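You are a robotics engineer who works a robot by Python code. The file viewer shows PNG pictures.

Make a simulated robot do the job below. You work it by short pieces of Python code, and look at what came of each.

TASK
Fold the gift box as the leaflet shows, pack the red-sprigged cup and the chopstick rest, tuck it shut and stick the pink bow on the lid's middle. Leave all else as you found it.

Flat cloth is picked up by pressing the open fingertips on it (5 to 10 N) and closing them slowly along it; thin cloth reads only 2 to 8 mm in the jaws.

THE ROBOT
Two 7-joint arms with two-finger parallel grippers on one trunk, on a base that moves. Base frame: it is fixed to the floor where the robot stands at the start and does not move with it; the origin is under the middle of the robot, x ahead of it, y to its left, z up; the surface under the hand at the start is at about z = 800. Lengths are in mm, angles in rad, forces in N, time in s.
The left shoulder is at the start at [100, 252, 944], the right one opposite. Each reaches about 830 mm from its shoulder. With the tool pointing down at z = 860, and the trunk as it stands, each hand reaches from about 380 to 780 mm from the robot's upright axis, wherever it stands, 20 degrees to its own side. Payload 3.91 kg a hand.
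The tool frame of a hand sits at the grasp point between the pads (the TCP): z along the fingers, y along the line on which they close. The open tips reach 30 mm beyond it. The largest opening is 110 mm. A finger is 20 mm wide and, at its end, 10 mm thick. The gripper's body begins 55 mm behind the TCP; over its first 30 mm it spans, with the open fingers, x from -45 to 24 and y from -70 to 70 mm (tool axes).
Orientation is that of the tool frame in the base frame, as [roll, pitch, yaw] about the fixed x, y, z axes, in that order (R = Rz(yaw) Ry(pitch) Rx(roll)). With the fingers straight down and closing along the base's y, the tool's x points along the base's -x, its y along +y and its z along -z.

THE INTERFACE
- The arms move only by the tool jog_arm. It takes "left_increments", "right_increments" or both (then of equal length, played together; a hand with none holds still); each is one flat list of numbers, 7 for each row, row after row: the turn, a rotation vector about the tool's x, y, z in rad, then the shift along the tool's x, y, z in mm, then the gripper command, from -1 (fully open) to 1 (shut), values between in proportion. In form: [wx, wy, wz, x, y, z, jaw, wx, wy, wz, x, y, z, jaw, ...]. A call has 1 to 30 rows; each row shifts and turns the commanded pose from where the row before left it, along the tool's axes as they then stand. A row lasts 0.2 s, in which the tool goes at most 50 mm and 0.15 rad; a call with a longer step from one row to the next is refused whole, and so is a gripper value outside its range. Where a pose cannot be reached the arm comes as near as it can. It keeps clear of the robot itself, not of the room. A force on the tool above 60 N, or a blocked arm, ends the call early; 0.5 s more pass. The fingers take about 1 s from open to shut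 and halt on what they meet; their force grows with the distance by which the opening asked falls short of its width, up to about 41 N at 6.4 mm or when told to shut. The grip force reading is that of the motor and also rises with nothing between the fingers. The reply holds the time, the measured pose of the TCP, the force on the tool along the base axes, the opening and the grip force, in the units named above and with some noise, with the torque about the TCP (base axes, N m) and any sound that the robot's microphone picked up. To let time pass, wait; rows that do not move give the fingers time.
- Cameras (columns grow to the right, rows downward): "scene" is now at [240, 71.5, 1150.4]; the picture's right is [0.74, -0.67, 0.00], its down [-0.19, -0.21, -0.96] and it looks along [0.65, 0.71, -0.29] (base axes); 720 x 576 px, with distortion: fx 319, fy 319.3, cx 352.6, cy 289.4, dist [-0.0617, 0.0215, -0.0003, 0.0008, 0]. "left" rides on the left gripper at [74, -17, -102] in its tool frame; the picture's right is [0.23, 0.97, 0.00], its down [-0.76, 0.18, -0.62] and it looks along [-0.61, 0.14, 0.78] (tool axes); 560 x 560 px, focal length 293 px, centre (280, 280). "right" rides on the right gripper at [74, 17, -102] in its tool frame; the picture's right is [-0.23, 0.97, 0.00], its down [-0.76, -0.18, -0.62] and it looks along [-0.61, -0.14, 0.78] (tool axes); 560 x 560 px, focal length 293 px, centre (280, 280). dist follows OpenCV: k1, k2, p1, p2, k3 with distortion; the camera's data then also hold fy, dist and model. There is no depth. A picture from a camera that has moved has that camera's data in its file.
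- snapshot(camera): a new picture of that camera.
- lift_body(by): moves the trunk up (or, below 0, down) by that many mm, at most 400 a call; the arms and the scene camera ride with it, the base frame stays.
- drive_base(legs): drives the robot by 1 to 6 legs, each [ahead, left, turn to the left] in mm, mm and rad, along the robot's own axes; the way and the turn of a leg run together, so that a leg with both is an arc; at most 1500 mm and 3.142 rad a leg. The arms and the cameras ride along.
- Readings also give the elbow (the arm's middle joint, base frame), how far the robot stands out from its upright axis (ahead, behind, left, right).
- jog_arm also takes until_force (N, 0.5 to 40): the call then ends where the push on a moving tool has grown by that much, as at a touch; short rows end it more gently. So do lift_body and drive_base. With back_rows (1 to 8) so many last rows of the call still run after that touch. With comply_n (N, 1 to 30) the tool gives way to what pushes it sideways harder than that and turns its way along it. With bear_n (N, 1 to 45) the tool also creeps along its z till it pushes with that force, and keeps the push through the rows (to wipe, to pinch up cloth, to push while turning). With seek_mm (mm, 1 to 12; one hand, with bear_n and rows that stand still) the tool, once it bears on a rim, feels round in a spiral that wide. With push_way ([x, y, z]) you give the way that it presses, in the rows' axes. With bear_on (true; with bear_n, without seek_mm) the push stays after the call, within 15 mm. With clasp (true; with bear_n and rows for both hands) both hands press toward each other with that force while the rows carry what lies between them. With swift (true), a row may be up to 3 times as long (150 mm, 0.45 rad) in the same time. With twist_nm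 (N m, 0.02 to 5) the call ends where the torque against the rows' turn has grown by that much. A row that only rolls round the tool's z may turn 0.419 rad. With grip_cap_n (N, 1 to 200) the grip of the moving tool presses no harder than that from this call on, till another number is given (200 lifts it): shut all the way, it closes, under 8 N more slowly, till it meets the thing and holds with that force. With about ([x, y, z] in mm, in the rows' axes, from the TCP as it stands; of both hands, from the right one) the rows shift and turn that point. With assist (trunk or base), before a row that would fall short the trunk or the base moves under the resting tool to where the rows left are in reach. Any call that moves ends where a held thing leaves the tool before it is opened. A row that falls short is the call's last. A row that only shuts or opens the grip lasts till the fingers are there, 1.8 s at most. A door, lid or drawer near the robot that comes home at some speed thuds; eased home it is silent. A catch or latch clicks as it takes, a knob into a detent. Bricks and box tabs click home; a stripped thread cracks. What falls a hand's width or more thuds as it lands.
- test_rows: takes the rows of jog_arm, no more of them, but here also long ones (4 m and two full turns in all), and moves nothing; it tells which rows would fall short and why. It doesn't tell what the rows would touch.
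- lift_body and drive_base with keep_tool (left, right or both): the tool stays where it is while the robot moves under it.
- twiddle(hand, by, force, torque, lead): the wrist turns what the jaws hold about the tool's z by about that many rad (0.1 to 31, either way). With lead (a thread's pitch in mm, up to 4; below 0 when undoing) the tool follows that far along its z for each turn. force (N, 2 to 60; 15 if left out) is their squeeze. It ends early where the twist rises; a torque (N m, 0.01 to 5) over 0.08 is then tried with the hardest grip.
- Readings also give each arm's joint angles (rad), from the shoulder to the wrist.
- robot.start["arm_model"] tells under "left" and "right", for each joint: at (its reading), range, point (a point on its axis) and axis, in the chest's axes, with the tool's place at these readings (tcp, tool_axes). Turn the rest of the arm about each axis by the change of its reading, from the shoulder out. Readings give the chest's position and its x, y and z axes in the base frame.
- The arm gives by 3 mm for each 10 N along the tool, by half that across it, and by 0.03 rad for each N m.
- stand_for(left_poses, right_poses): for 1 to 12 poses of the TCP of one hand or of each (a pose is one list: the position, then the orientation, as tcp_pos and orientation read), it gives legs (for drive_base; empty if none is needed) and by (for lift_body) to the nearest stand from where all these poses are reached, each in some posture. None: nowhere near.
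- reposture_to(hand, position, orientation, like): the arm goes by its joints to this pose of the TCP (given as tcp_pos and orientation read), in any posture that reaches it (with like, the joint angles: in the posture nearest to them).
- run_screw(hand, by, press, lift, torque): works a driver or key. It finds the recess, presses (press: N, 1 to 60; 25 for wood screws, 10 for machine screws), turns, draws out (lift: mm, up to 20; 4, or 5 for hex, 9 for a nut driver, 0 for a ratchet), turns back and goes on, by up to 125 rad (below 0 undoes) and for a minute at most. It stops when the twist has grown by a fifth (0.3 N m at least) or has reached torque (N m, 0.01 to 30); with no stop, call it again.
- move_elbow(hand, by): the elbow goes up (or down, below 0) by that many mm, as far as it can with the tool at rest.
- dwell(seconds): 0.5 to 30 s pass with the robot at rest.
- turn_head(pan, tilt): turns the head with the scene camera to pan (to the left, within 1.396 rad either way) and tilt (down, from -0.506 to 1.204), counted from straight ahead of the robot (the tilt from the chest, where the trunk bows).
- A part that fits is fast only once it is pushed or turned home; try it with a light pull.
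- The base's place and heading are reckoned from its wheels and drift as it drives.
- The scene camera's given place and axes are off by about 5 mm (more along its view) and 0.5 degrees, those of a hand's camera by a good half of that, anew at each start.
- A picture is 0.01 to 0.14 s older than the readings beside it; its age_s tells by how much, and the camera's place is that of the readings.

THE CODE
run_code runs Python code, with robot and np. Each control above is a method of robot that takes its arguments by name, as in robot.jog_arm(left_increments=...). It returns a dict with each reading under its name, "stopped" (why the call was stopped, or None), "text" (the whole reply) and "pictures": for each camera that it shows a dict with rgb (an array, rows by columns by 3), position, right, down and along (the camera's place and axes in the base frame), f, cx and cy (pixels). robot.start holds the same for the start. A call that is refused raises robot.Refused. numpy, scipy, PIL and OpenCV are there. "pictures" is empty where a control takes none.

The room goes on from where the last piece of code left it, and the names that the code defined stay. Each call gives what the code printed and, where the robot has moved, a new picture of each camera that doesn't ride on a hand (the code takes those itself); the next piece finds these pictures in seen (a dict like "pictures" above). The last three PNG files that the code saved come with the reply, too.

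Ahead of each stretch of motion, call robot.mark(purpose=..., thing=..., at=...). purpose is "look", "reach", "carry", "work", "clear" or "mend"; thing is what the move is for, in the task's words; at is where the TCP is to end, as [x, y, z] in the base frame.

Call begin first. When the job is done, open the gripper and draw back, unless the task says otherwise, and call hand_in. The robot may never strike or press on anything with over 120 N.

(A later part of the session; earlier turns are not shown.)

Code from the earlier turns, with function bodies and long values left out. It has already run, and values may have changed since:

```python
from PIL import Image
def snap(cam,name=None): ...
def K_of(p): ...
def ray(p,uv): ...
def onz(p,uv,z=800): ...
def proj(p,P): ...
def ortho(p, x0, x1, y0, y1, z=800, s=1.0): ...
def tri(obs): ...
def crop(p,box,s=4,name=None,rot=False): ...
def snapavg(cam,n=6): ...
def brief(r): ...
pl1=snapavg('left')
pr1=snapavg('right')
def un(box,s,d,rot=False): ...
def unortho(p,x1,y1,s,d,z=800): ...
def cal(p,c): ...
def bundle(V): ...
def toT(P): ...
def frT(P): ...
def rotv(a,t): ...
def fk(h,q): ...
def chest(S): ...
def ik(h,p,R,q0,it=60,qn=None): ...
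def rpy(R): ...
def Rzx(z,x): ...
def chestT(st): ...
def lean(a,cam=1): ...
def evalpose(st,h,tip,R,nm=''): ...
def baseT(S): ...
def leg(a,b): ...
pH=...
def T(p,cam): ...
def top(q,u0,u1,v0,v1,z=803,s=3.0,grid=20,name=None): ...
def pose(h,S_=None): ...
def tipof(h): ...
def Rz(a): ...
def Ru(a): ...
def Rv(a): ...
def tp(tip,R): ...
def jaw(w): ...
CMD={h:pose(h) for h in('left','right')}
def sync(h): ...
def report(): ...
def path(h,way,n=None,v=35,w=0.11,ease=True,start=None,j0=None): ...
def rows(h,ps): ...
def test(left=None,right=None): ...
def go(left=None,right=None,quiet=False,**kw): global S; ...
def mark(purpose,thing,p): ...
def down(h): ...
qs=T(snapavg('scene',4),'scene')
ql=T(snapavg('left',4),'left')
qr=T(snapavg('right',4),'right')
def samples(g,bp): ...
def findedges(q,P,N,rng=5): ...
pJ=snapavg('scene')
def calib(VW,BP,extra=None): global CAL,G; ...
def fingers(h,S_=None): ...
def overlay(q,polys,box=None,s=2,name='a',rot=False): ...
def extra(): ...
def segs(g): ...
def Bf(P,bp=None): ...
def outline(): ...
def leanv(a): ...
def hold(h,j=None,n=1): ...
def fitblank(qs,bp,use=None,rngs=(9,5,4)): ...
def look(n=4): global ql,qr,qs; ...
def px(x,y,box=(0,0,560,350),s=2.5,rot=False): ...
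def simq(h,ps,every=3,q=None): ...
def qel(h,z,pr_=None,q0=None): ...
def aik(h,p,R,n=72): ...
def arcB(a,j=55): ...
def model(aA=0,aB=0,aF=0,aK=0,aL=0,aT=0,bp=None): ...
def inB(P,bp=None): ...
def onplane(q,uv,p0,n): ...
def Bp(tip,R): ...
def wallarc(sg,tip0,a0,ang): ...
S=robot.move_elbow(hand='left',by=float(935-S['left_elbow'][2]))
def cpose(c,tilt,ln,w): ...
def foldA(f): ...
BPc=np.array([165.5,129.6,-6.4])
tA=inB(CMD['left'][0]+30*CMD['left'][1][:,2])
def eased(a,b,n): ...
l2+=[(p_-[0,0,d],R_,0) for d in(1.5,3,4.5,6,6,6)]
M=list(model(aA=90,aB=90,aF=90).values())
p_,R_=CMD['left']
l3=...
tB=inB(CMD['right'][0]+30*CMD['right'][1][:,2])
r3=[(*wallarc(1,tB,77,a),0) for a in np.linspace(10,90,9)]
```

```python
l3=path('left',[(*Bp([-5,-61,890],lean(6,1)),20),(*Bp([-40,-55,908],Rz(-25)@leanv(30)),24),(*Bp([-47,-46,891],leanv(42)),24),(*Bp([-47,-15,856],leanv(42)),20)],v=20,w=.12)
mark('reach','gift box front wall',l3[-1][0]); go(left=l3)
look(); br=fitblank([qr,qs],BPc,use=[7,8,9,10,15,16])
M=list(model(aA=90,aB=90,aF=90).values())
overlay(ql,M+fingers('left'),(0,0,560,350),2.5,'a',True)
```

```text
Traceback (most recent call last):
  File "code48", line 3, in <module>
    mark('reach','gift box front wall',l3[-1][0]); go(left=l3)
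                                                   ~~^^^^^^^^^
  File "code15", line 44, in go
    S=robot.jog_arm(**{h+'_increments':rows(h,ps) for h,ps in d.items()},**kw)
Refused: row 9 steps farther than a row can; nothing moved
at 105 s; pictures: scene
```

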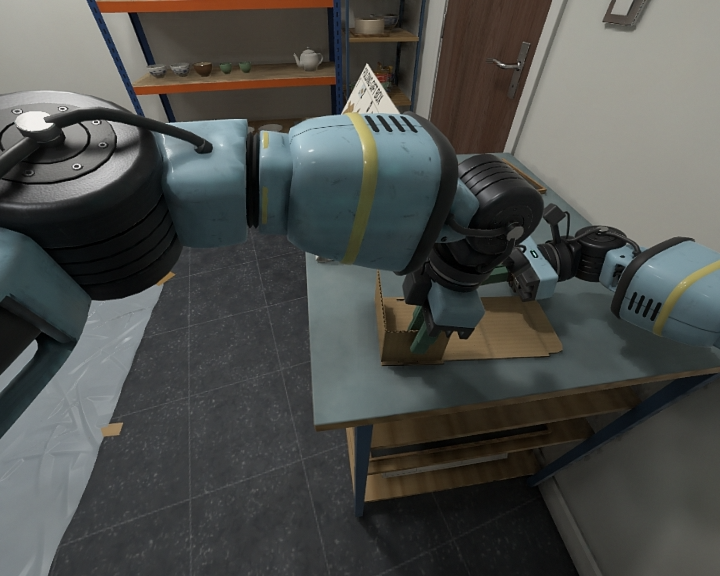

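```python
l3=path('left',[(*Bp([-5,-61,890],lean(6,1)),20),(*Bp([-40,-55,908],Rz(-25)@leanv(30)),24),(*Bp([-47,-46,891],leanv(42)),24),(*Bp([-47,-15,856],leanv(42)),20)],v=20,w=.112)
mark('reach','gift box front wall',l3[-1][0]); go(left=l3)
look(); br=fitblank([qr,qs],BPc,use=[7,8,9,10,15,16])
M=list(model(aA=90,aB=90,aF=90).values())
overlay(ql,M+fingers('left'),(0,0,560,350),2.5,'a',True)
```

```text
t 109.4 stopped None ["left joints allow a turn about the tool's z of: [2.443, -1.571]"]
l tip [115.2 122.5 857.3] err [-1.9  2.4  1.2] [ 0.2 -0.1  0.3] F [-0.5  0.8  0.2] M [0.02, 0.02, 0.02] open 20.3 0.1 elb [-166.   27. 1160.] q [2.47, 0.01, -2.01, 1.88, -2.09, 1.32, 2.05]
r tip [263.9 180.2 853.9] err [1.2 0.5 1.9] [-0.2  0.2  0.1] F [-0.8 -0.1  0.5] M [-0.02, -0.02, -0.02] open 1.9 25.3 elb [ 503. -139.  973.] q [1.76, 0.77, -1.42, 1.1, -0.36, 1.23, -1.72]
blank [167.11, 129.85, -6.39] [12, 39] 0.46
at 109 s; pictures: scene, a.png
```

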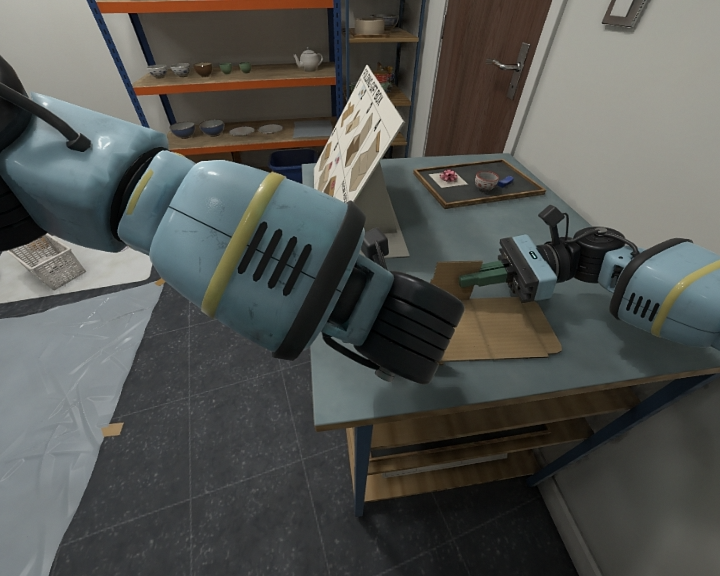

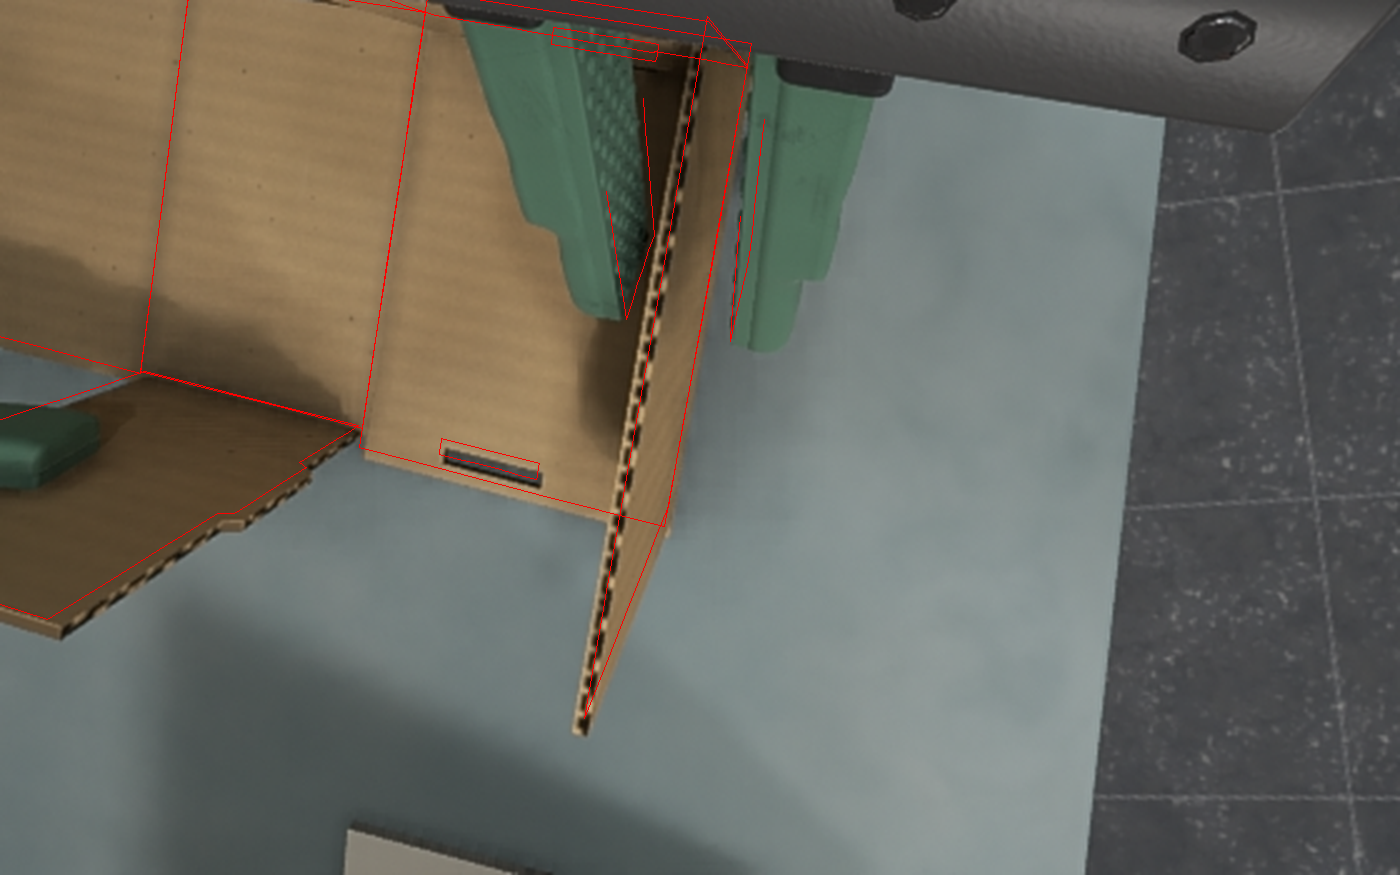

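```python
pL=Bp([-45.3,-15,856],leanv(42))
go(left=[(*pL,0)]*4,grip_cap_n=30)
r3=[(*wallarc(1,tB,77,a),0) for a in eased(0,80,18)]
mark('work','gift box back wall',wallarc(1,tB,77,90)[0]); go(right=r3)
look()
M=list(model(aA=90,aB=90,aF=90,aK=80).values())
overlay(ql,M,(0,0,560,350),2.5,'a',True); overlay(qr,M,(0,0,560,350),2.5,'b',True); overlay(ql,[],(280,70,460,210),7,'c',True)
```

```text
t 110.3 stopped None ['left_mean force: [-0.32, 0.39, 0.12]', 'right_mean force: [-0.08, 0.08, 0.3]', "left joints allow a turn about the tool's z of: [2.269, -1.571]"]
l tip [117.5 119.  855.8] err [-1.4 -0.8 -0.2] [ 0.  -0.1 -0. ] F [-0.  -0.4 -0.7] M [-0.01, 0.01, -0.01] open 2.2 40.8 elb [-169.   26. 1160.] q [2.47, 0.01, -2.01, 1.88, -2.1, 1.32, 2.05]
r tip [264.  180.2 854.1] err [1.3 0.5 2.1] [-0.2  0.2  0.1] F [ 0.4 -0.8 -0.1] M [0.01, 0.01, -0.01] open 1.9 25.3 elb [ 506. -141.  974.] q [1.76, 0.77, -1.42, 1.1, -0.35, 1.23, -1.72]
t 114.2 stopped None ["right joints allow a turn about the tool's z of: [3.84, -2.269]"]
l tip [118.2 119.2 855.7] err [-0.8 -0.5 -0.3] [-0.1 -0.4  0. ] F [2.7 1.7 0.3] M [-0.12, -0.14, -0.02] open 2.2 25.5 elb [-167.   28. 1160.] q [2.47, 0.01, -2.01, 1.88, -2.1, 1.32, 2.05]
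r tip [177.5 192.7 856.1] err [0.6 3.4 2.7] [-0.1  0.2 -0.5] F [-3.5 -2.3  2.1] M [-0.03, 0.27, -0.17] open 2.0 25.3 elb [ 353.  -42. 1148.] q [2.43, 0.22, -2.05, 1.24, -1.18, 1.33, -0.69]
at 114 s; pictures: scene, a.png, b.png, c.png
```

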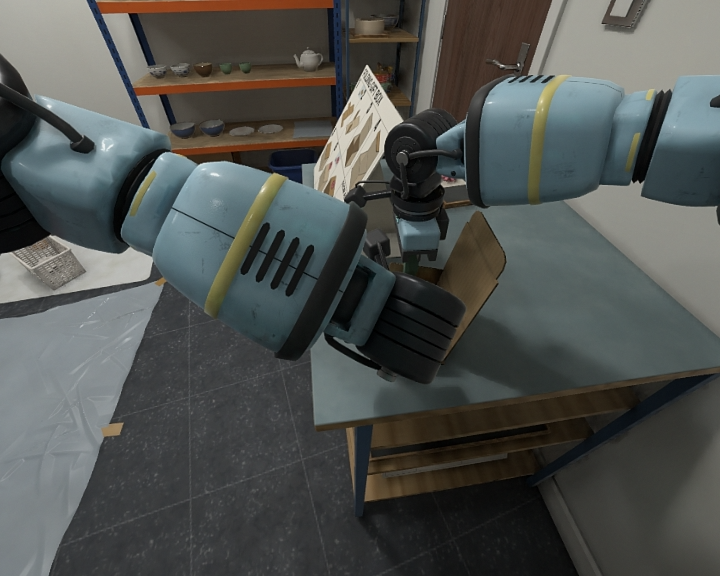

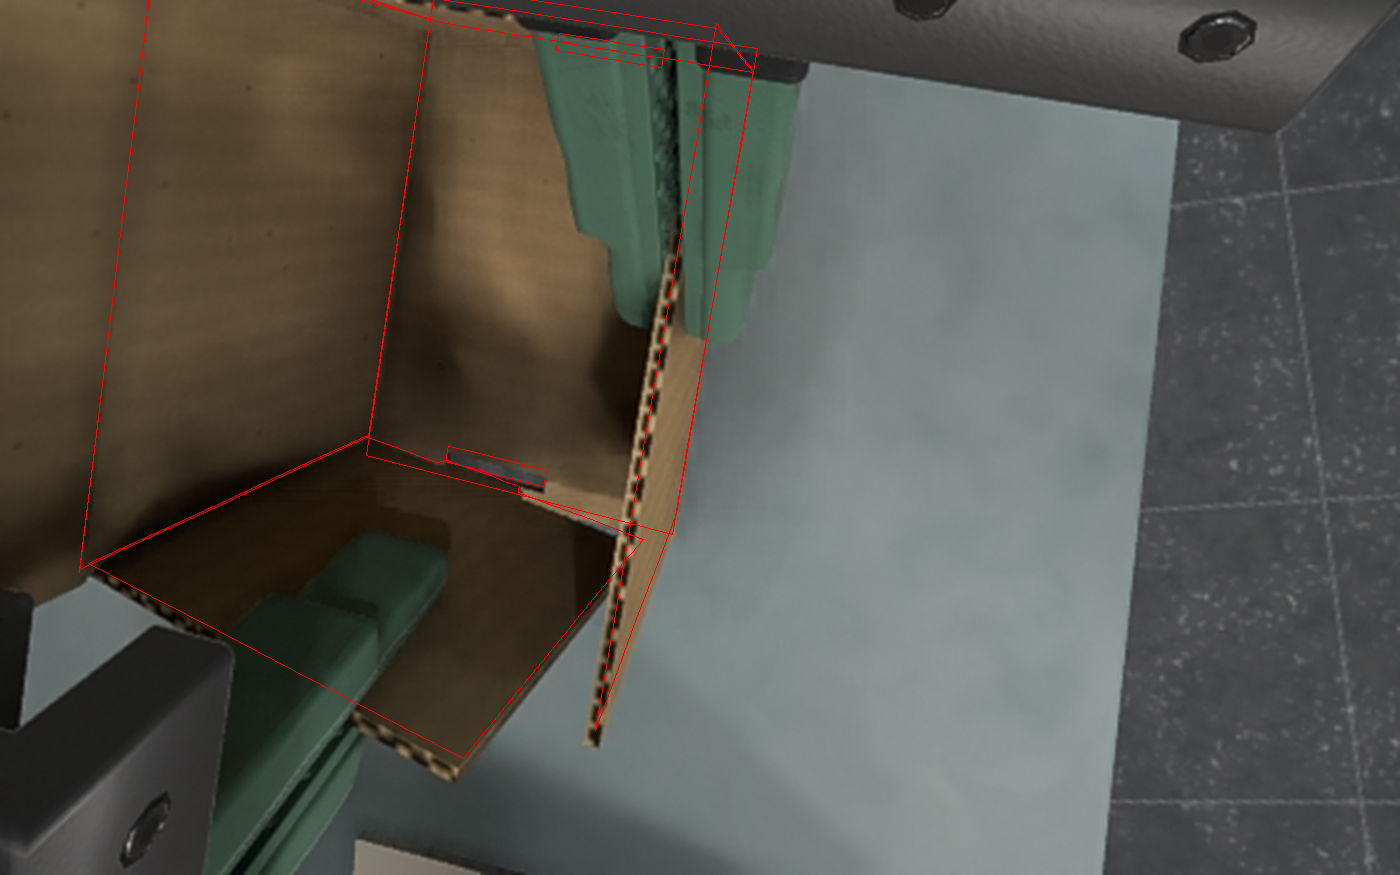

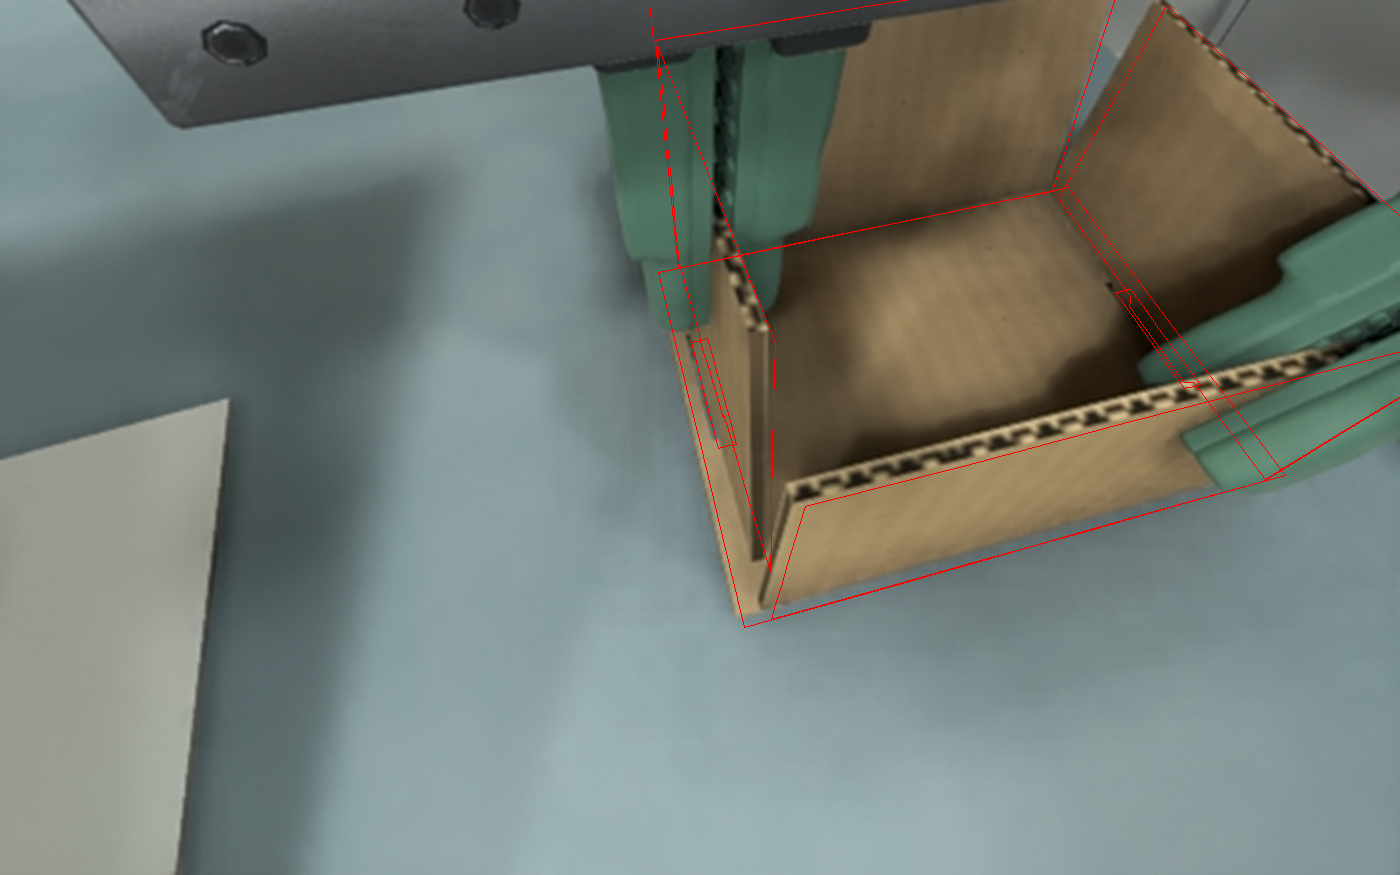

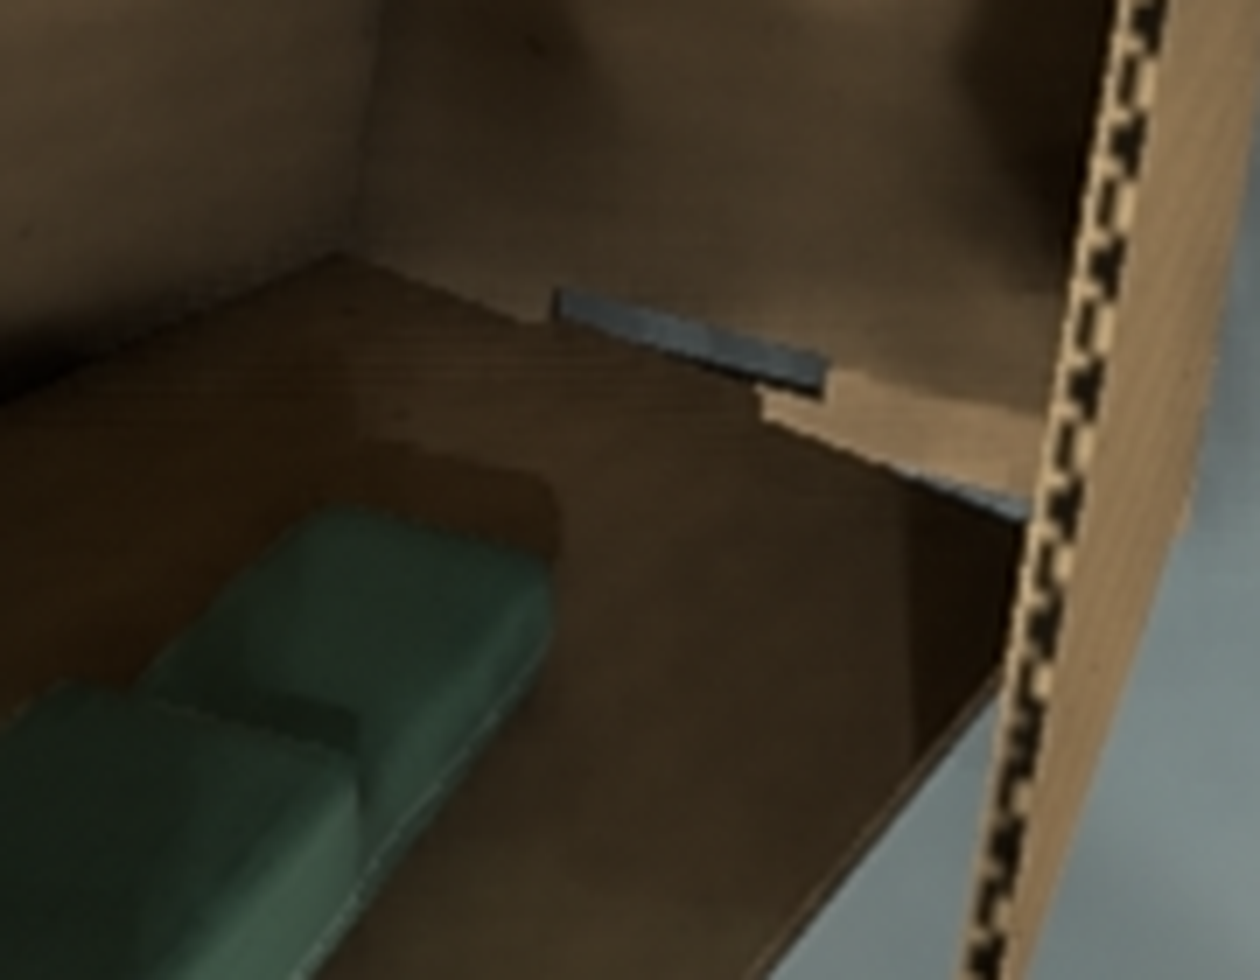

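```python
r3=[(*wallarc(1,tB+[0,-.8,0],77,a),0) for a in (82,84,86,88,90)]
r3=[(p+[-1,0,0],R,j) for p,R,j in r3]
p_,R_=r3[-1][:2]; r3+=[(p_-[0,0,d],R_,0) for d in(1.5,3,4.5,5.5,5.5,5.5)]
go(right=r3)
look()
overlay(ql,[],(0,0,560,350),2.5,'a',True); overlay(qr,[],(0,0,560,350),2.5,'b',True)
```

```text
t 116.5 stopped None ['left_mean force: [-0.25, 0.57, 0.55]', 'right_mean force: [-1.82, 1.86, 11.67]', "right joints allow a turn about the tool's z of: [3.84, -2.269]", 'heard: click']
l tip [117.3 118.6 855.7] err [-1.6 -1.1 -0.3] [-0.  -0.4  0.1] F [-0.4  1.  -1.2] M [-0.09, -0.14, 0.03] open 2.2 24.8 elb [-170.   30. 1161.] q [2.47, 0.01, -2.01, 1.88, -2.09, 1.32, 2.05]
r tip [167.6 192.3 847.2] err [0.1 2.8 7.4] [ 0.1 -0.1 -0.2] F [-1.4  2.2 10.9] M [-0.04, -0.1, -0.02] open 2.0 25.7 elb [ 309.  -34. 1145.] q [2.42, 0.07, -2.11, 1.15, -1.22, 1.43, -0.65]
at 117 s; pictures: scene, a.png, b.png
```

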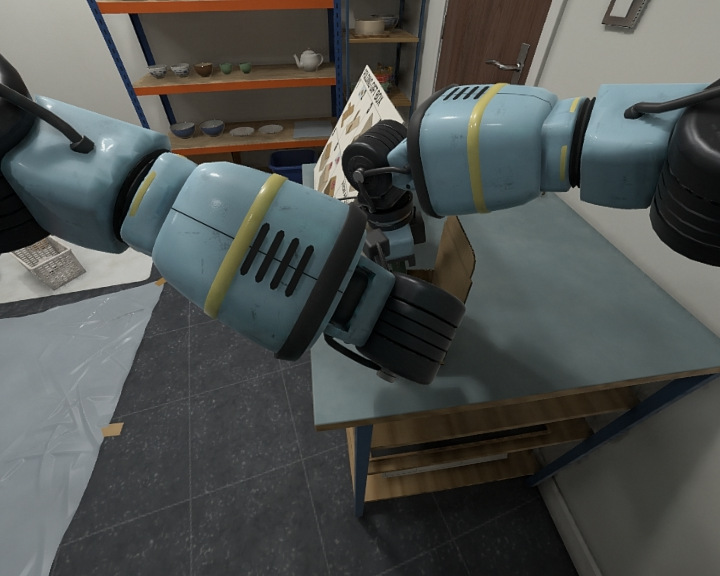

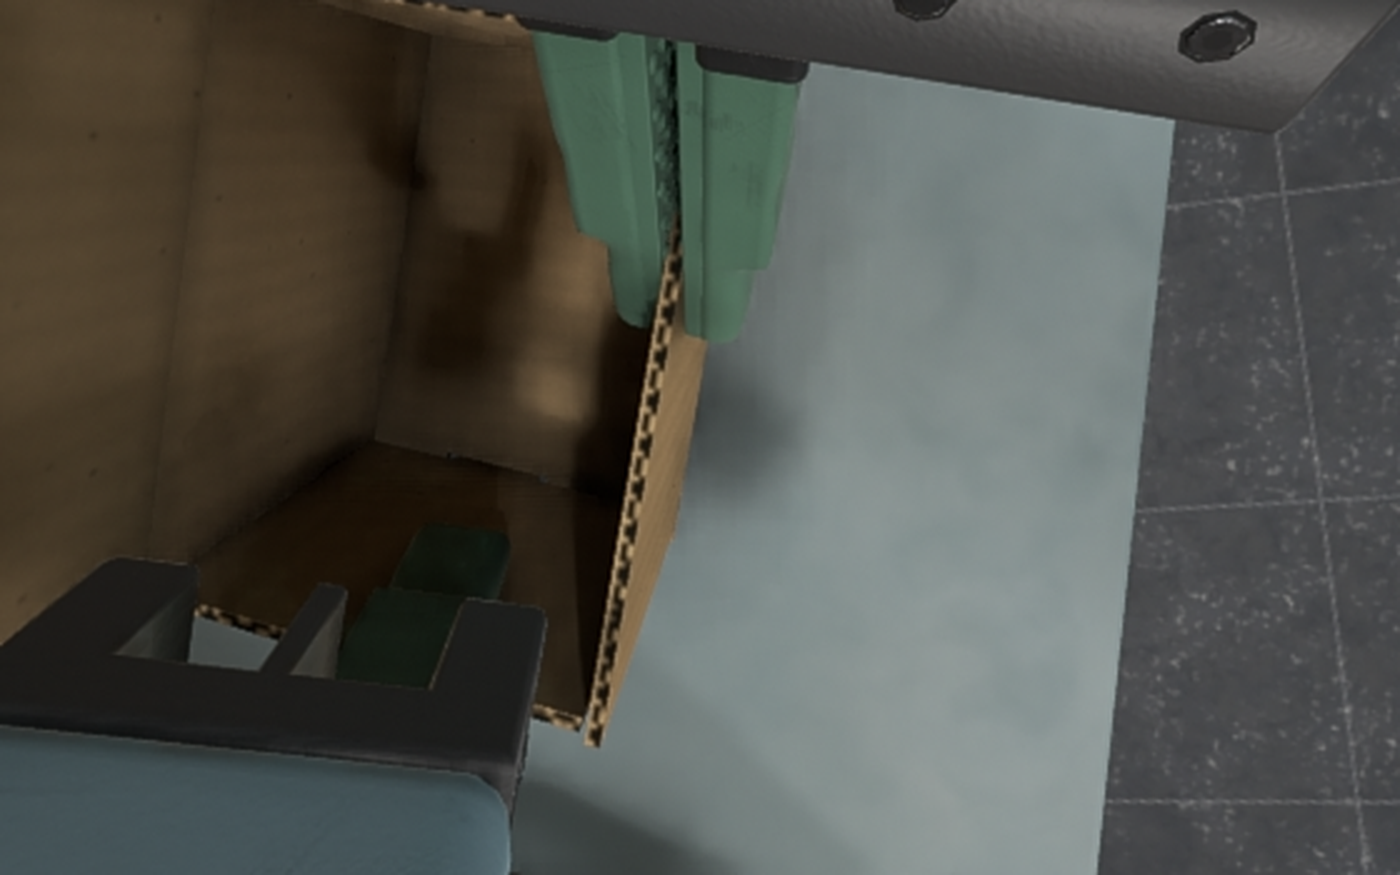

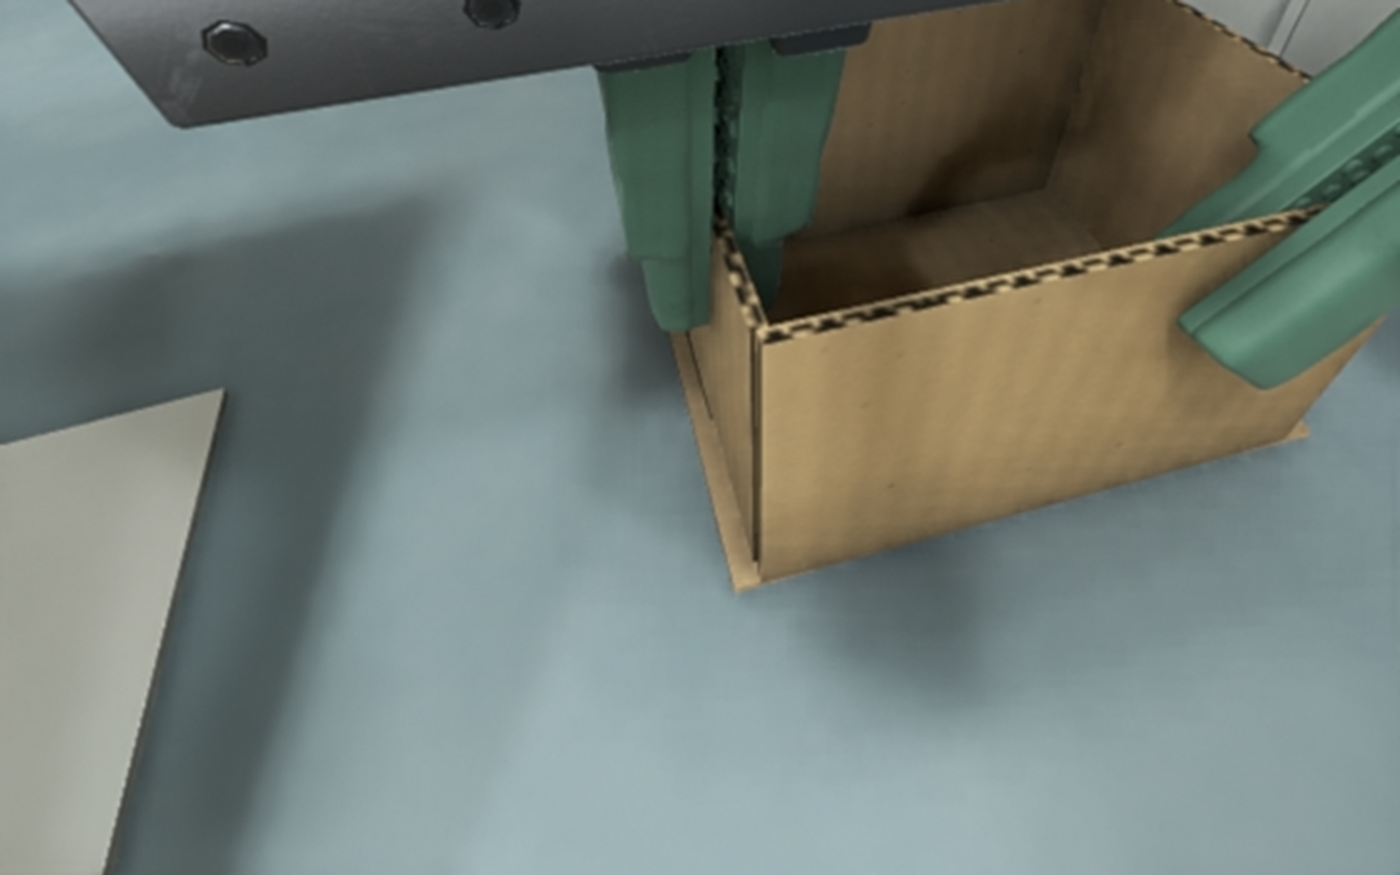

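```python
def around(q,P,w,h,s):
    c=proj(q,[P])[0]; b=(int(c[0]-w/2),int(c[1]-h/2)); b=b+(b[0]+w,b[1]+h); return crop(q,b,s),b
im=Image.new('RGB',(1600,1120)); BX=[]
QQ=[T(pl1,'left'),T(pr1,'right'),T(pJ,'scene'),T(pH,'scene')]
for i,q in enumerate(QQ):
    a,b=around(q,[485,585,815],100,70,8) if i>1 else around(q,[475,590,815],160,112,5); im.paste(a,(800*(i%2),560*(i//2))); BX.append(b)
im.save('a.png'); print(BX)
```

```text
[(187, 199, 347, 311), (424, 118, 584, 230), (423, 154, 523, 224), (403, 192, 503, 262)]
at 117 s; pictures: a.png
```

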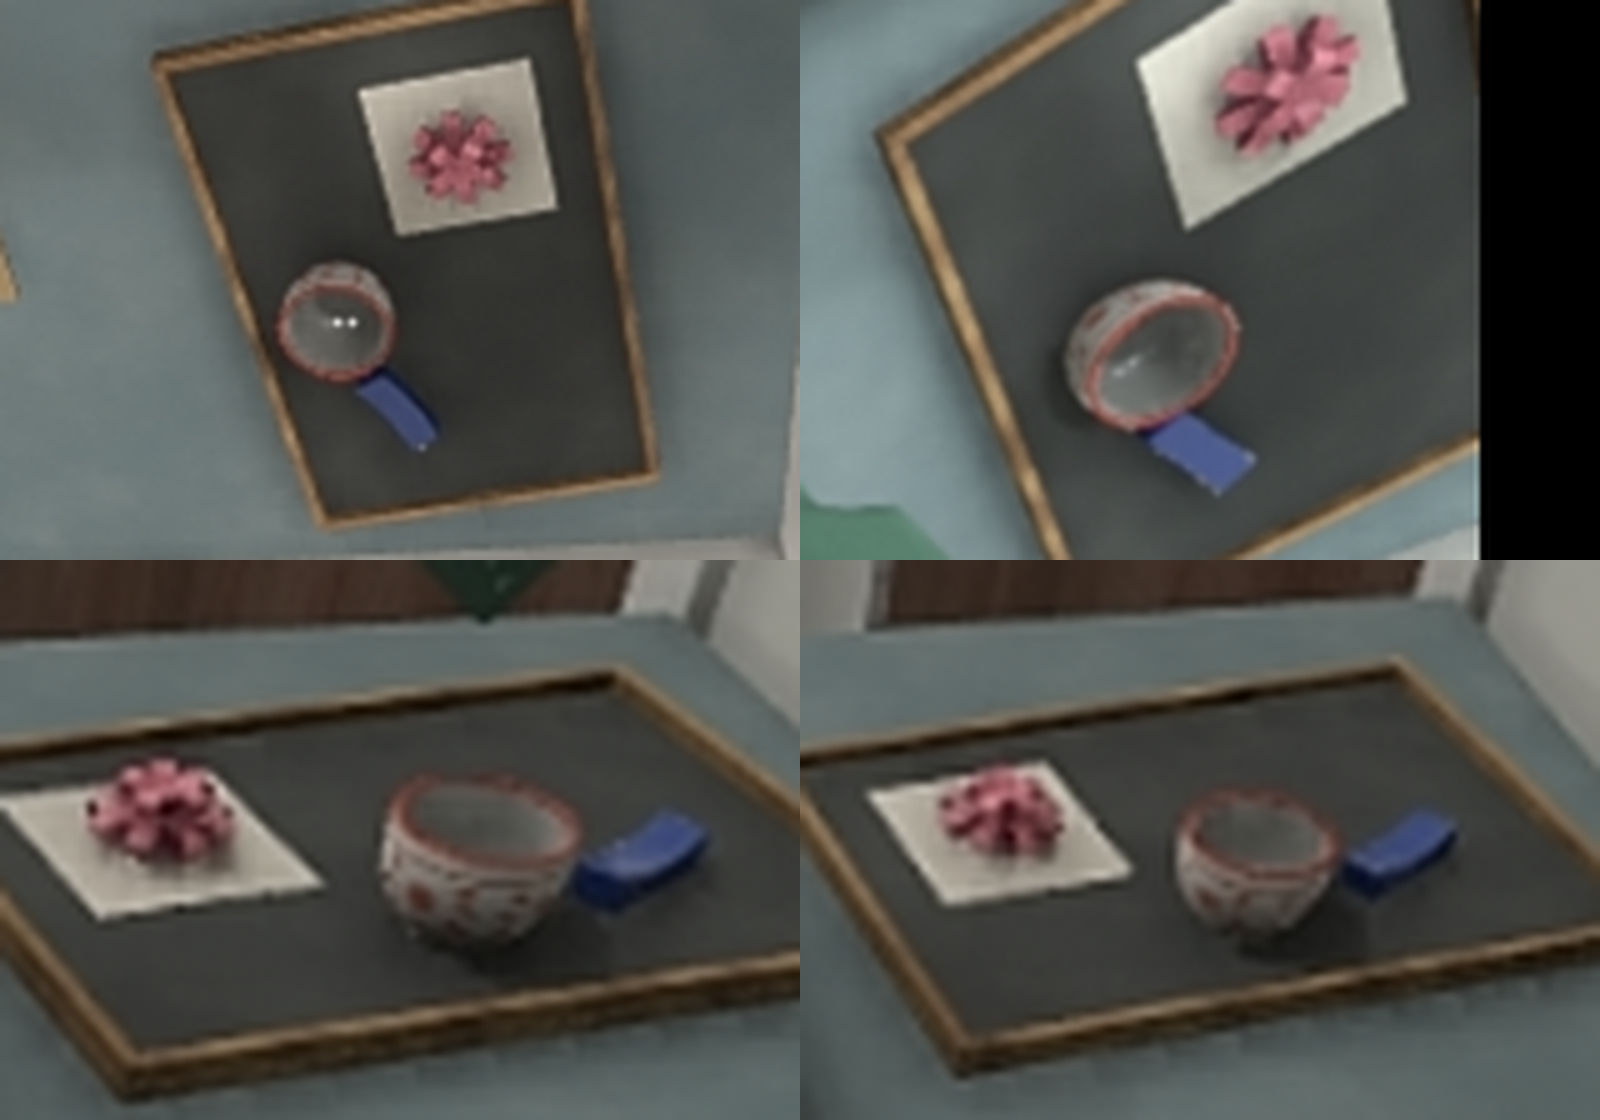

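```python
for q in QQ[:2]: q['position']=q['position']+[6,-7,0]
def mos(i,x,y):
    s=8 if i>1 else 5; return (QQ[i],(BX[i][0]+(x-800*(i%2))/s-.5,BX[i][1]+(y-560*(i//2))/s-.5))
for nm,o in dict(rim=[(0,337,331),(1,1163,362),(2,486,820),(3,1259,833)],bowtop=[(0,461,160),(1,1296,88),(2,162,785),(3,1000,792)],
   restfar=[(0,429,443),(1,1238,478),(2,692,818),(3,1440,817)],restnear=[(0,365,375),(2,594,868),(3,1359,866)],paper=[(0,398,237),(1,1187,231),(2,326,887),(3,1136,874)]).items():
    X,res=tri([mos(*a) for a in o]); print(nm,X,np.round(res,1))
X=onz(QQ[0],[mos(0,277,331)[1],mos(0,397,331)[1]],845); print('cup d',np.linalg.norm(X[0]-X[1]))
X=onz(QQ[0],[mos(0,407,158)[1],mos(0,515,155)[1]],818); print('bow d',np.linalg.norm(X[0]-X[1]))
def chestT(st):
    u,v,hd,z=st
    pitch=np.interp(z,[752,956.3,1073,1226.4],[0.8,0.676,0.563,0.285]); x=np.interp(z,[752,956.3,1073,1226.4],[105,84.6,62.4,15.6])
    Rb=Rz(hd); return np.array([u,v,z])+Rb@[x,0,0], Rb@rotv([0,1,0],pitch)
for st in [(230,-310,110,1073),(200,-310,105,1073)]:
    print(st, chestT(st)[0]+chestT(st)[1]@[20,-252,0])
    for nm,tip,R in [('cup',(492,555,812),leanv(35)),('rest',(570,585,808),Rz(-60)@leanv(30)),('rest',(570,585,808),Rz(-60)@leanv(0)),('bow',(412,625,810),leanv(45)),('box',(220,170,812),Rz(10)@leanv(35))]:
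        evalpose(st,'right',np.array(tip),R,nm)
```

```text
rim [487.2 550.4 843.8] [0.5 0.6 0.7 0.7]
bowtop [408.5 616.5 824.7] [2.5 1.6 1.9 0.6]
restfar [583.7 586.6 818.8] [0.5 0.3 0.9 0.6]
restnear [534.9 557.2 819.8] [1.3 0.5 1. ]
paper [458.  582.2 805.5] [0.3 0.6 0.6 0.7]
cup d 59.26292238842565
bow d 51.06115029401757
(230, -310, 110, 1073) [ 439.7 -149.3 1062.3]
cup       r W=[492. 429. 992.] D=585
    q6+1: n=61 Ez 902..1147 Eu<=600 best q=[1.84, 0.92, -1.26, 1.05, -2.06, 1.0, 0.54] E=[ 598.  140. 1006.]
    q6-1: n=64 Ez 895..1147 Eu<=600 best q=[1.78, 0.91, -1.14, 1.05, 1.02, -1.04, -2.63] E=[596. 138. 995.]
rest      r W=[475. 530. 999.] D=683
    q6+1: none
    q6-1: none
rest      r W=[ 570.  585. 1028.] D=747
    q6+1: none
    q6-1: none
bow       r W=[412. 469. 966.] D=627
    q6+1: n=53 Ez 947..1068 Eu<=496 best q=[1.93, 0.6, -1.45, 0.63, -2.07, 0.73, 0.58] E=[ 496.  176. 1008.]
    q6-1: n=53 Ez 945..1068 Eu<=496 best q=[1.87, 0.59, -1.25, 0.63, 0.93, -0.78, -2.61] E=[495. 174. 996.]
box       r W=[242.  46. 992.] D=286
    q6+1: n=22 Ez 897..1258 Eu<=528 best q=[1.97, 0.69, -1.68, 2.41, -2.39, 1.72, 1.88] E=[ 523.  171. 1014.]
    q6-1: n=22 Ez 897..1258 Eu<=528 best q=[1.97, 0.69, -1.68, 2.41, 0.75, -1.72, -1.26] E=[ 523.  171. 1014.]
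(200, -310, 105, 1073) [ 422.9 -168.2 1062.3]
cup       r W=[492. 429. 992.] D=605
    q6+1: n=59 Ez 924..1114 Eu<=567 best q=[1.93, 0.79, -1.38, 0.88, -1.95, 0.94, 0.43] E=[ 566.  130. 1015.]
    q6-1: n=61 Ez 918..1114 Eu<=567 best q=[1.83, 0.77, -1.16, 0.88, 1.06, -1.01, -2.76] E=[562. 129. 997.]
rest      r W=[475. 530. 999.] D=703
    q6+1: none
    q6-1: none
rest      r W=[ 570.  585. 1028.] D=768
    q6+1: none
    q6-1: none
bow       r W=[412. 469. 966.] D=645
    q6+1: none
    q6-1: none
box       r W=[242.  46. 992.] D=289
    q6+1: n=22 Ez 898..1257 Eu<=537 best q=[1.97, 0.69, -1.68, 2.4, -2.41, 1.67, 1.8] E=[ 534.  144. 1014.]
    q6-1: n=22 Ez 898..1257 Eu<=537 best q=[1.97, 0.69, -1.68, 2.4, 0.74, -1.67, -1.34] E=[ 534.  144. 1014.]
at 117 s; pictures: none, as the robot has not moved
```

```python
def lh(head,a):
    """tool leaning by a toward the heading 'head', camera on that same side"""
    return Rz(head)@lean(a,1)
def sim2(h,ps,sts,q,every=3,tag=''):
    q=np.array(q,float)
    if np.ndim(sts)==1: sts=[sts]*len(ps)
    for i,((p,R,j),st) in enumerate(zip(ps,sts)):
        cp,cR=chestT(st); q,e=ik(h,cR.T@(p-cp),cR.T@R,q)
        if i%every==every-1 or i==len(ps)-1: print(tag,i,np.round(q,2).tolist(),round(e,3),'E',(cR@fk(h,q)[2][3]+cp).round(),'W',(p-190*R[:,2]).round())
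    return q
st1=np.r_[baseT(S),1073]; st2=np.array([250,-295,128,1073.]); BPn=np.array([215,180,112.])
gR=(inB(CMD['right'][0]+[0,0,5.5]),Rz(-BPc[2])@CMD['right'][1])
def boxpose(bp,dz=0,j=0): return (Bf(gR[0],bp)+[0,0,dz],Rz(bp[2])@gR[1],j)
ps=[boxpose(BPc+(BPn-BPc)*t,8) for t in eased(0,1,20)]
q_=sim2('right',ps,st1,S['right_joint angles'],5,'turn')
up=tp(Bf([-25,50,905],BPn),lh(270,13))
p2=path('right',[(*up,60)],start=ps[-1][:2]); q_=sim2('right',p2,st1,q_,9,'up')
q_=sim2('right',[p2[-1]]*10,[st1+(st2-st1)*t for t in np.linspace(.1,1,10)],q_,3,'drive')
cupP=tp([487,550,822],lh(225,10)); restP=tp([559,572,807],lh(211,15))
p3=path('right',[(*tp([330,170,910],lh(250,10)),60),(*tp([410,380,910],lh(230,10)),60),(*cupP,60)],start=up); q3=sim2('right',p3,st2,q_,3,'tocup')
sim2('right',path('right',[(*restP,60)],start=cupP),st2,q3,9,'rest')
sim2('right',path('right',[(*tp([408,618,808],lh(235,28)),60)],start=cupP),st2,q3,9,'bow')
sim2('right',path('right',[(*tp(Bf([0,-15,822],BPn),lh(292,10)),60)],start=up),st2,q_,9,'cupin')
sim2('right',path('right',[(*tp(Bf([0,40,806],BPn),lh(292,15)),60)],start=up),st2,q_,9,'restin')
def Gpose(lam,tau,bp,cam=-1,s=10,y=32,pitch=0):
    a=np.radians(lam);b=np.radians(lam+tau); t=np.array([-np.sin(b),0,np.cos(b)])
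    c=np.array([47,y,877.8])+90.5*np.array([-np.sin(a),0,np.cos(a)])+s*t
    z=np.array([0,-1,0])*np.cos(np.radians(pitch))+t*np.sin(np.radians(pitch))
    return tp(Bf(c,bp),Rz(bp[2])@Rzx(z,cam*t))
for cam in(-1,1):
  for lam,tau in((0,0),(25,75),(76,106)):
    p,R=Gpose(lam,tau,BPn,cam); evalpose(st2,'left',p+30*R[:,2],R,f'G{cam} {lam}')
```

```text
turn 4 [2.45, 0.09, -2.08, 1.25, -1.29, 1.38, -0.93] 0.0 E [ 314.  -31. 1152.] W [ 106.  182. 1068.]
turn 9 [2.46, 0.17, -2.03, 1.44, -1.41, 1.26, -1.43] 0.0 E [ 340.  -37. 1157.] W [ 110.  148. 1068.]
turn 14 [2.46, 0.33, -1.99, 1.64, -1.48, 1.15, -2.0] 0.0 E [ 389.  -52. 1156.] W [ 146.  116. 1068.]
turn 19 [2.45, 0.44, -1.97, 1.71, -1.47, 1.11, -2.42] 0.0 E [ 422.  -66. 1148.] W [ 180.  107. 1068.]
up 3 [2.58, 0.46, -1.97, 1.78, -1.42, 1.21, -2.02] 0.0 E [ 426.  -82. 1185.] W [ 178.   89. 1119.]
drive 2 [2.68, 0.62, -2.02, 2.06, -1.46, 1.24, -1.67] 0.0 E [ 465.   10. 1199.] W [ 178.   89. 1119.]
drive 5 [2.75, 0.71, -2.06, 2.26, -1.47, 1.29, -1.35] 0.0 E [ 473.  105. 1207.] W [ 178.   89. 1119.]
drive 8 [2.81, 0.77, -2.08, 2.39, -1.45, 1.34, -1.05] 0.0 E [ 453.  192. 1213.] W [ 178.   89. 1119.]
drive 9 [2.83, 0.78, -2.09, 2.42, -1.44, 1.35, -0.96] 0.0 E [ 442.  217. 1214.] W [ 178.   89. 1119.]
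tocup 2 [2.92, 1.07, -2.17, 2.51, -1.43, 1.48, -0.98] 0.018 E [ 535.  206. 1178.] W [ 248.  111. 1123.]
tocup 5 [2.97, 1.5, -2.15, 2.5, -1.49, 1.76, -1.11] 0.0 E [ 632.  161. 1087.] W [ 326.  163. 1127.]
tocup 8 [2.94, 1.54, -2.18, 2.09, -1.63, 1.77, -1.36] 0.0 E [ 639.  155. 1075.] W [ 366.  289. 1127.]
tocup 11 [2.84, 1.43, -2.25, 1.64, -1.65, 1.58, -1.58] 0.0 E [ 617.  175. 1093.] W [ 407.  402. 1101.]
tocup 14 [2.65, 1.26, -2.3, 1.21, -1.52, 1.36, -1.81] 0.0 E [ 573.  205. 1105.] W [ 442.  481. 1060.]
tocup 16 [2.46, 1.13, -2.29, 0.89, -1.36, 1.27, -1.99] 0.0 E [ 531.  228. 1096.] W [ 460.  523. 1039.]
rest 2 [2.3, 1.06, -2.29, 0.57, -1.28, 1.24, -1.96] 0.0 E [ 508.  239. 1073.] W [ 510.  543. 1020.]
bow 3 [2.32, 0.87, -2.33, 0.77, -1.51, 1.04, -1.9] 0.0 E [ 447.  253. 1084.] W [ 349.  533. 1002.]
cupin 3 [2.7, 1.09, -2.3, 2.44, -1.76, 1.24, -1.54] 0.0 E [ 526.  222. 1139.] W [ 243.  150. 1039.]
restin 3 [2.61, 0.83, -2.28, 2.43, -1.89, 1.18, -1.25] 0.0 E [ 444.  240. 1156.] W [ 199.  112. 1019.]
G-1 0     l W=[-36. 129. 978.] D=525
    q6+1: n=23 Ez 887..1182 Eu<=-100 best q=[1.84, 0.09, -1.43, 1.42, -0.41, 0.56, 1.69] E=[-195. -135.  968.]
    q6-1: n=19 Ez 887..1182 Eu<=-100 best q=[1.53, -0.02, -1.01, 1.42, 2.02, -0.8, -1.05] E=[-145. -144.  887.]
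G-1 25    l W=[-18.  85. 958.] D=484
    q6+1: n=21 Ez 888..1193 Eu<=-100 best q=[1.61, 0.13, -1.26, 1.62, -0.92, 0.55, 0.28] E=[-190. -166.  903.]
    q6-1: n=16 Ez 888..1193 Eu<=-100 best q=[1.55, 0.11, -1.19, 1.62, 2.11, -0.6, -2.79] E=[-180. -169.  888.]
G-1 76    l W=[ -3.  48. 890.] D=469
    q6+1: n=17 Ez 894..1143 Eu<=-117 best q=[1.59, 0.21, -1.48, 1.7, -0.62, 0.4, -1.51] E=[-204. -186.  894.]
    q6-1: n=15 Ez 894..1143 Eu<=-117 best q=[1.59, 0.21, -1.48, 1.7, 2.53, -0.4, 1.63] E=[-204. -186.  894.]
G1 0      l W=[-36. 129. 978.] D=525
    q6+1: n=23 Ez 887..1182 Eu<=-100 best q=[1.68, 0.05, -1.21, 1.42, -0.81, 0.66, -1.2] E=[-176. -141.  924.]
    q6-1: n=19 Ez 887..1182 Eu<=-100 best q=[1.53, -0.02, -1.01, 1.42, 2.02, -0.8, 2.09] E=[-145. -144.  887.]
G1 25     l W=[-18.  85. 958.] D=484
    q6+1: n=19 Ez 888..1193 Eu<=-100 best q=[2.1, 0.14, -1.84, 1.62, 0.57, 0.44, 2.29] E=[-217. -136. 1042.]
    q6-1: n=18 Ez 888..1193 Eu<=-100 best q=[1.55, 0.11, -1.19, 1.62, 2.11, -0.6, 0.35] E=[-180. -169.  888.]
G1 76     l W=[ -3.  48. 890.] D=469
    q6+1: n=17 Ez 894..1143 Eu<=-117 best q=[1.66, 0.21, -1.55, 1.7, -0.41, 0.36, 1.47] E=[-211. -180.  910.]
    q6-1: n=15 Ez 894..1143 Eu<=-117 best q=[1.59, 0.21, -1.48, 1.7, 2.53, -0.4, -1.51] E=[-204. -186.  894.]
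at 117 s; pictures: none, as the robot has not moved
```

```python
st2=np.array([180,-288,135,1073.]); BPn=np.array([110,188,112.])
ps=[boxpose(BPc+(BPn-BPc)*t,8) for t in eased(0,1,20)]
q_=sim2('right',ps,st1,S['right_joint angles'],5,'turn')
up=tp(Bf([-20,55,905],BPn),lh(280,13))
p2=path('right',[(*up,60)],start=ps[-1][:2]); q_=sim2('right',p2,st1,q_,9,'up')
q_=sim2('right',[p2[-1]]*10,[st1+(st2-st1)*t for t in np.linspace(.1,1,10)],q_,5,'drive')
p3=path('right',[(*tp([150,175,910],lh(265,10)),60),(*tp([235,225,910],lh(240,8)),60),(*tp([320,330,910],lh(230,10)),60),(*cupP,60)],start=up); q3=sim2('right',p3,st2,q_,2,'tocup')
sim2('right',path('right',[(*restP,60)],start=cupP),st2,q3,9,'rest')
sim2('right',path('right',[(*tp([408,618,808],lh(235,25)),60)],start=cupP),st2,q3,9,'bow')
sim2('right',path('right',[(*tp(Bf([0,-15,822],BPn),lh(292,10)),60)],start=up),st2,q_,9,'cupin')
sim2('right',path('right',[(*tp(Bf([0,40,806],BPn),lh(292,15)),60)],start=up),st2,q_,9,'restin')
for lam,tau in((0,0),(25,75),(76,106)):
    p,R=Gpose(lam,tau,BPn,-1); evalpose(st2,'left',p+30*R[:,2],R,f'G {lam}')
```

```text
turn 4 [2.44, 0.04, -2.07, 1.2, -1.28, 1.39, -0.93] 0.0 E [ 297.  -28. 1148.] W [  87.  183. 1068.]
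turn 9 [2.44, 0.03, -2.01, 1.32, -1.38, 1.29, -1.41] 0.0 E [ 294.  -28. 1150.] W [  57.  152. 1068.]
turn 14 [2.43, 0.1, -1.95, 1.47, -1.45, 1.18, -1.94] 0.0 E [ 316.  -30. 1148.] W [  60.  123. 1068.]
turn 19 [2.41, 0.16, -1.91, 1.53, -1.45, 1.14, -2.31] 0.0 E [ 336.  -32. 1142.] W [  75.  115. 1068.]
up 1 [2.51, 0.18, -1.88, 1.59, -1.39, 1.23, -2.09] 0.0 E [ 342.  -44. 1177.] W [  75.  100. 1119.]
drive 4 [2.68, 0.57, -2.0, 2.1, -1.46, 1.25, -1.54] 0.0 E [ 372.  110. 1205.] W [  75.  100. 1119.]
drive 9 [2.83, 0.86, -2.11, 2.43, -1.47, 1.37, -1.08] 0.0 E [ 333.  248. 1203.] W [  75.  100. 1119.]
tocup 1 [2.9, 1.04, -2.16, 2.49, -1.44, 1.45, -1.05] 0.0 E [ 392.  245. 1181.] W [ 116.  121. 1124.]
tocup 3 [2.97, 1.26, -2.2, 2.51, -1.43, 1.58, -1.03] 0.003 E [ 452.  234. 1143.] W [ 157.  146. 1127.]
tocup 5 [2.97, 1.47, -2.16, 2.49, -1.46, 1.74, -0.99] 0.0 E [ 498.  215. 1095.] W [ 193.  176. 1127.]
tocup 7 [2.97, 1.67, -2.11, 2.39, -1.54, 1.9, -1.07] 0.0 E [ 534.  187. 1046.] W [ 238.  224. 1128.]
tocup 9 [2.97, 1.78, -2.07, 2.18, -1.69, 1.97, -1.29] 0.0 E [ 550.  167. 1020.] W [ 288.  291. 1127.]
tocup 11 [2.94, 1.82, -2.09, 1.93, -1.83, 1.9, -1.54] 0.0 E [ 555.  159. 1011.] W [ 337.  357. 1104.]
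tocup 13 [2.92, 1.78, -2.14, 1.66, -1.88, 1.76, -1.74] 0.0 E [ 550.  166. 1019.] W [ 380.  416. 1081.]
tocup 15 [2.9, 1.7, -2.22, 1.39, -1.84, 1.61, -1.89] 0.0 E [ 538.  182. 1037.] W [ 416.  464. 1062.]
tocup 17 [2.84, 1.56, -2.34, 1.1, -1.7, 1.44, -2.03] 0.0 E [ 515.  204. 1062.] W [ 446.  504. 1046.]
tocup 18 [2.76, 1.47, -2.41, 0.94, -1.55, 1.34, -2.12] 0.0 E [ 495.  219. 1075.] W [ 460.  523. 1039.]
rest 2 [2.44, 1.33, -2.45, 0.54, -1.25, 1.2, -2.14] 0.0 E [ 455.  243. 1070.] W [ 510.  543. 1020.]
bow 2 [2.54, 1.23, -2.47, 0.92, -1.55, 1.03, -2.01] 0.0 E [ 429.  254. 1091.] W [ 355.  542. 1007.]
cupin 3 [2.72, 1.18, -2.32, 2.47, -1.77, 1.29, -1.48] 0.0 E [ 418.  253. 1127.] W [ 138.  158. 1039.]
restin 2 [2.62, 0.91, -2.29, 2.45, -1.9, 1.23, -1.19] 0.0 E [ 332.  268. 1148.] W [  94.  120. 1019.]
G 0       l W=[-141.  137.  978.] D=560
    q6+1: n=26 Ez 883..1158 Eu<=-170 best q=[1.86, -0.05, -1.44, 1.21, -0.35, 0.74, 1.62] E=[-249. -152.  977.]
    q6-1: n=22 Ez 883..1158 Eu<=-170 best q=[1.55, -0.17, -0.96, 1.21, 2.06, -0.98, -1.16] E=[-196. -156.  898.]
G 25      l W=[-123.   93.  958.] D=518
    q6+1: n=22 Ez 891..1178 Eu<=-171 best q=[1.66, 0.03, -1.29, 1.46, -0.73, 0.68, 0.11] E=[-254. -184.  918.]
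    q6-1: n=16 Ez 891..1178 Eu<=-171 best q=[1.56, -0.01, -1.16, 1.46, 2.19, -0.77, -2.91] E=[-235. -187.  891.]
G 76      l W=[-108.   56.  890.] D=500
    q6+1: n=18 Ez 893..1135 Eu<=-188 best q=[1.59, 0.11, -1.44, 1.55, -0.6, 0.58, -1.53] E=[-263. -211.  893.]
    q6-1: n=15 Ez 893..1135 Eu<=-188 best q=[1.59, 0.11, -1.44, 1.55, 2.54, -0.58, 1.61] E=[-263. -211.  893.]
at 117 s; pictures: none, as the robot has not moved
```

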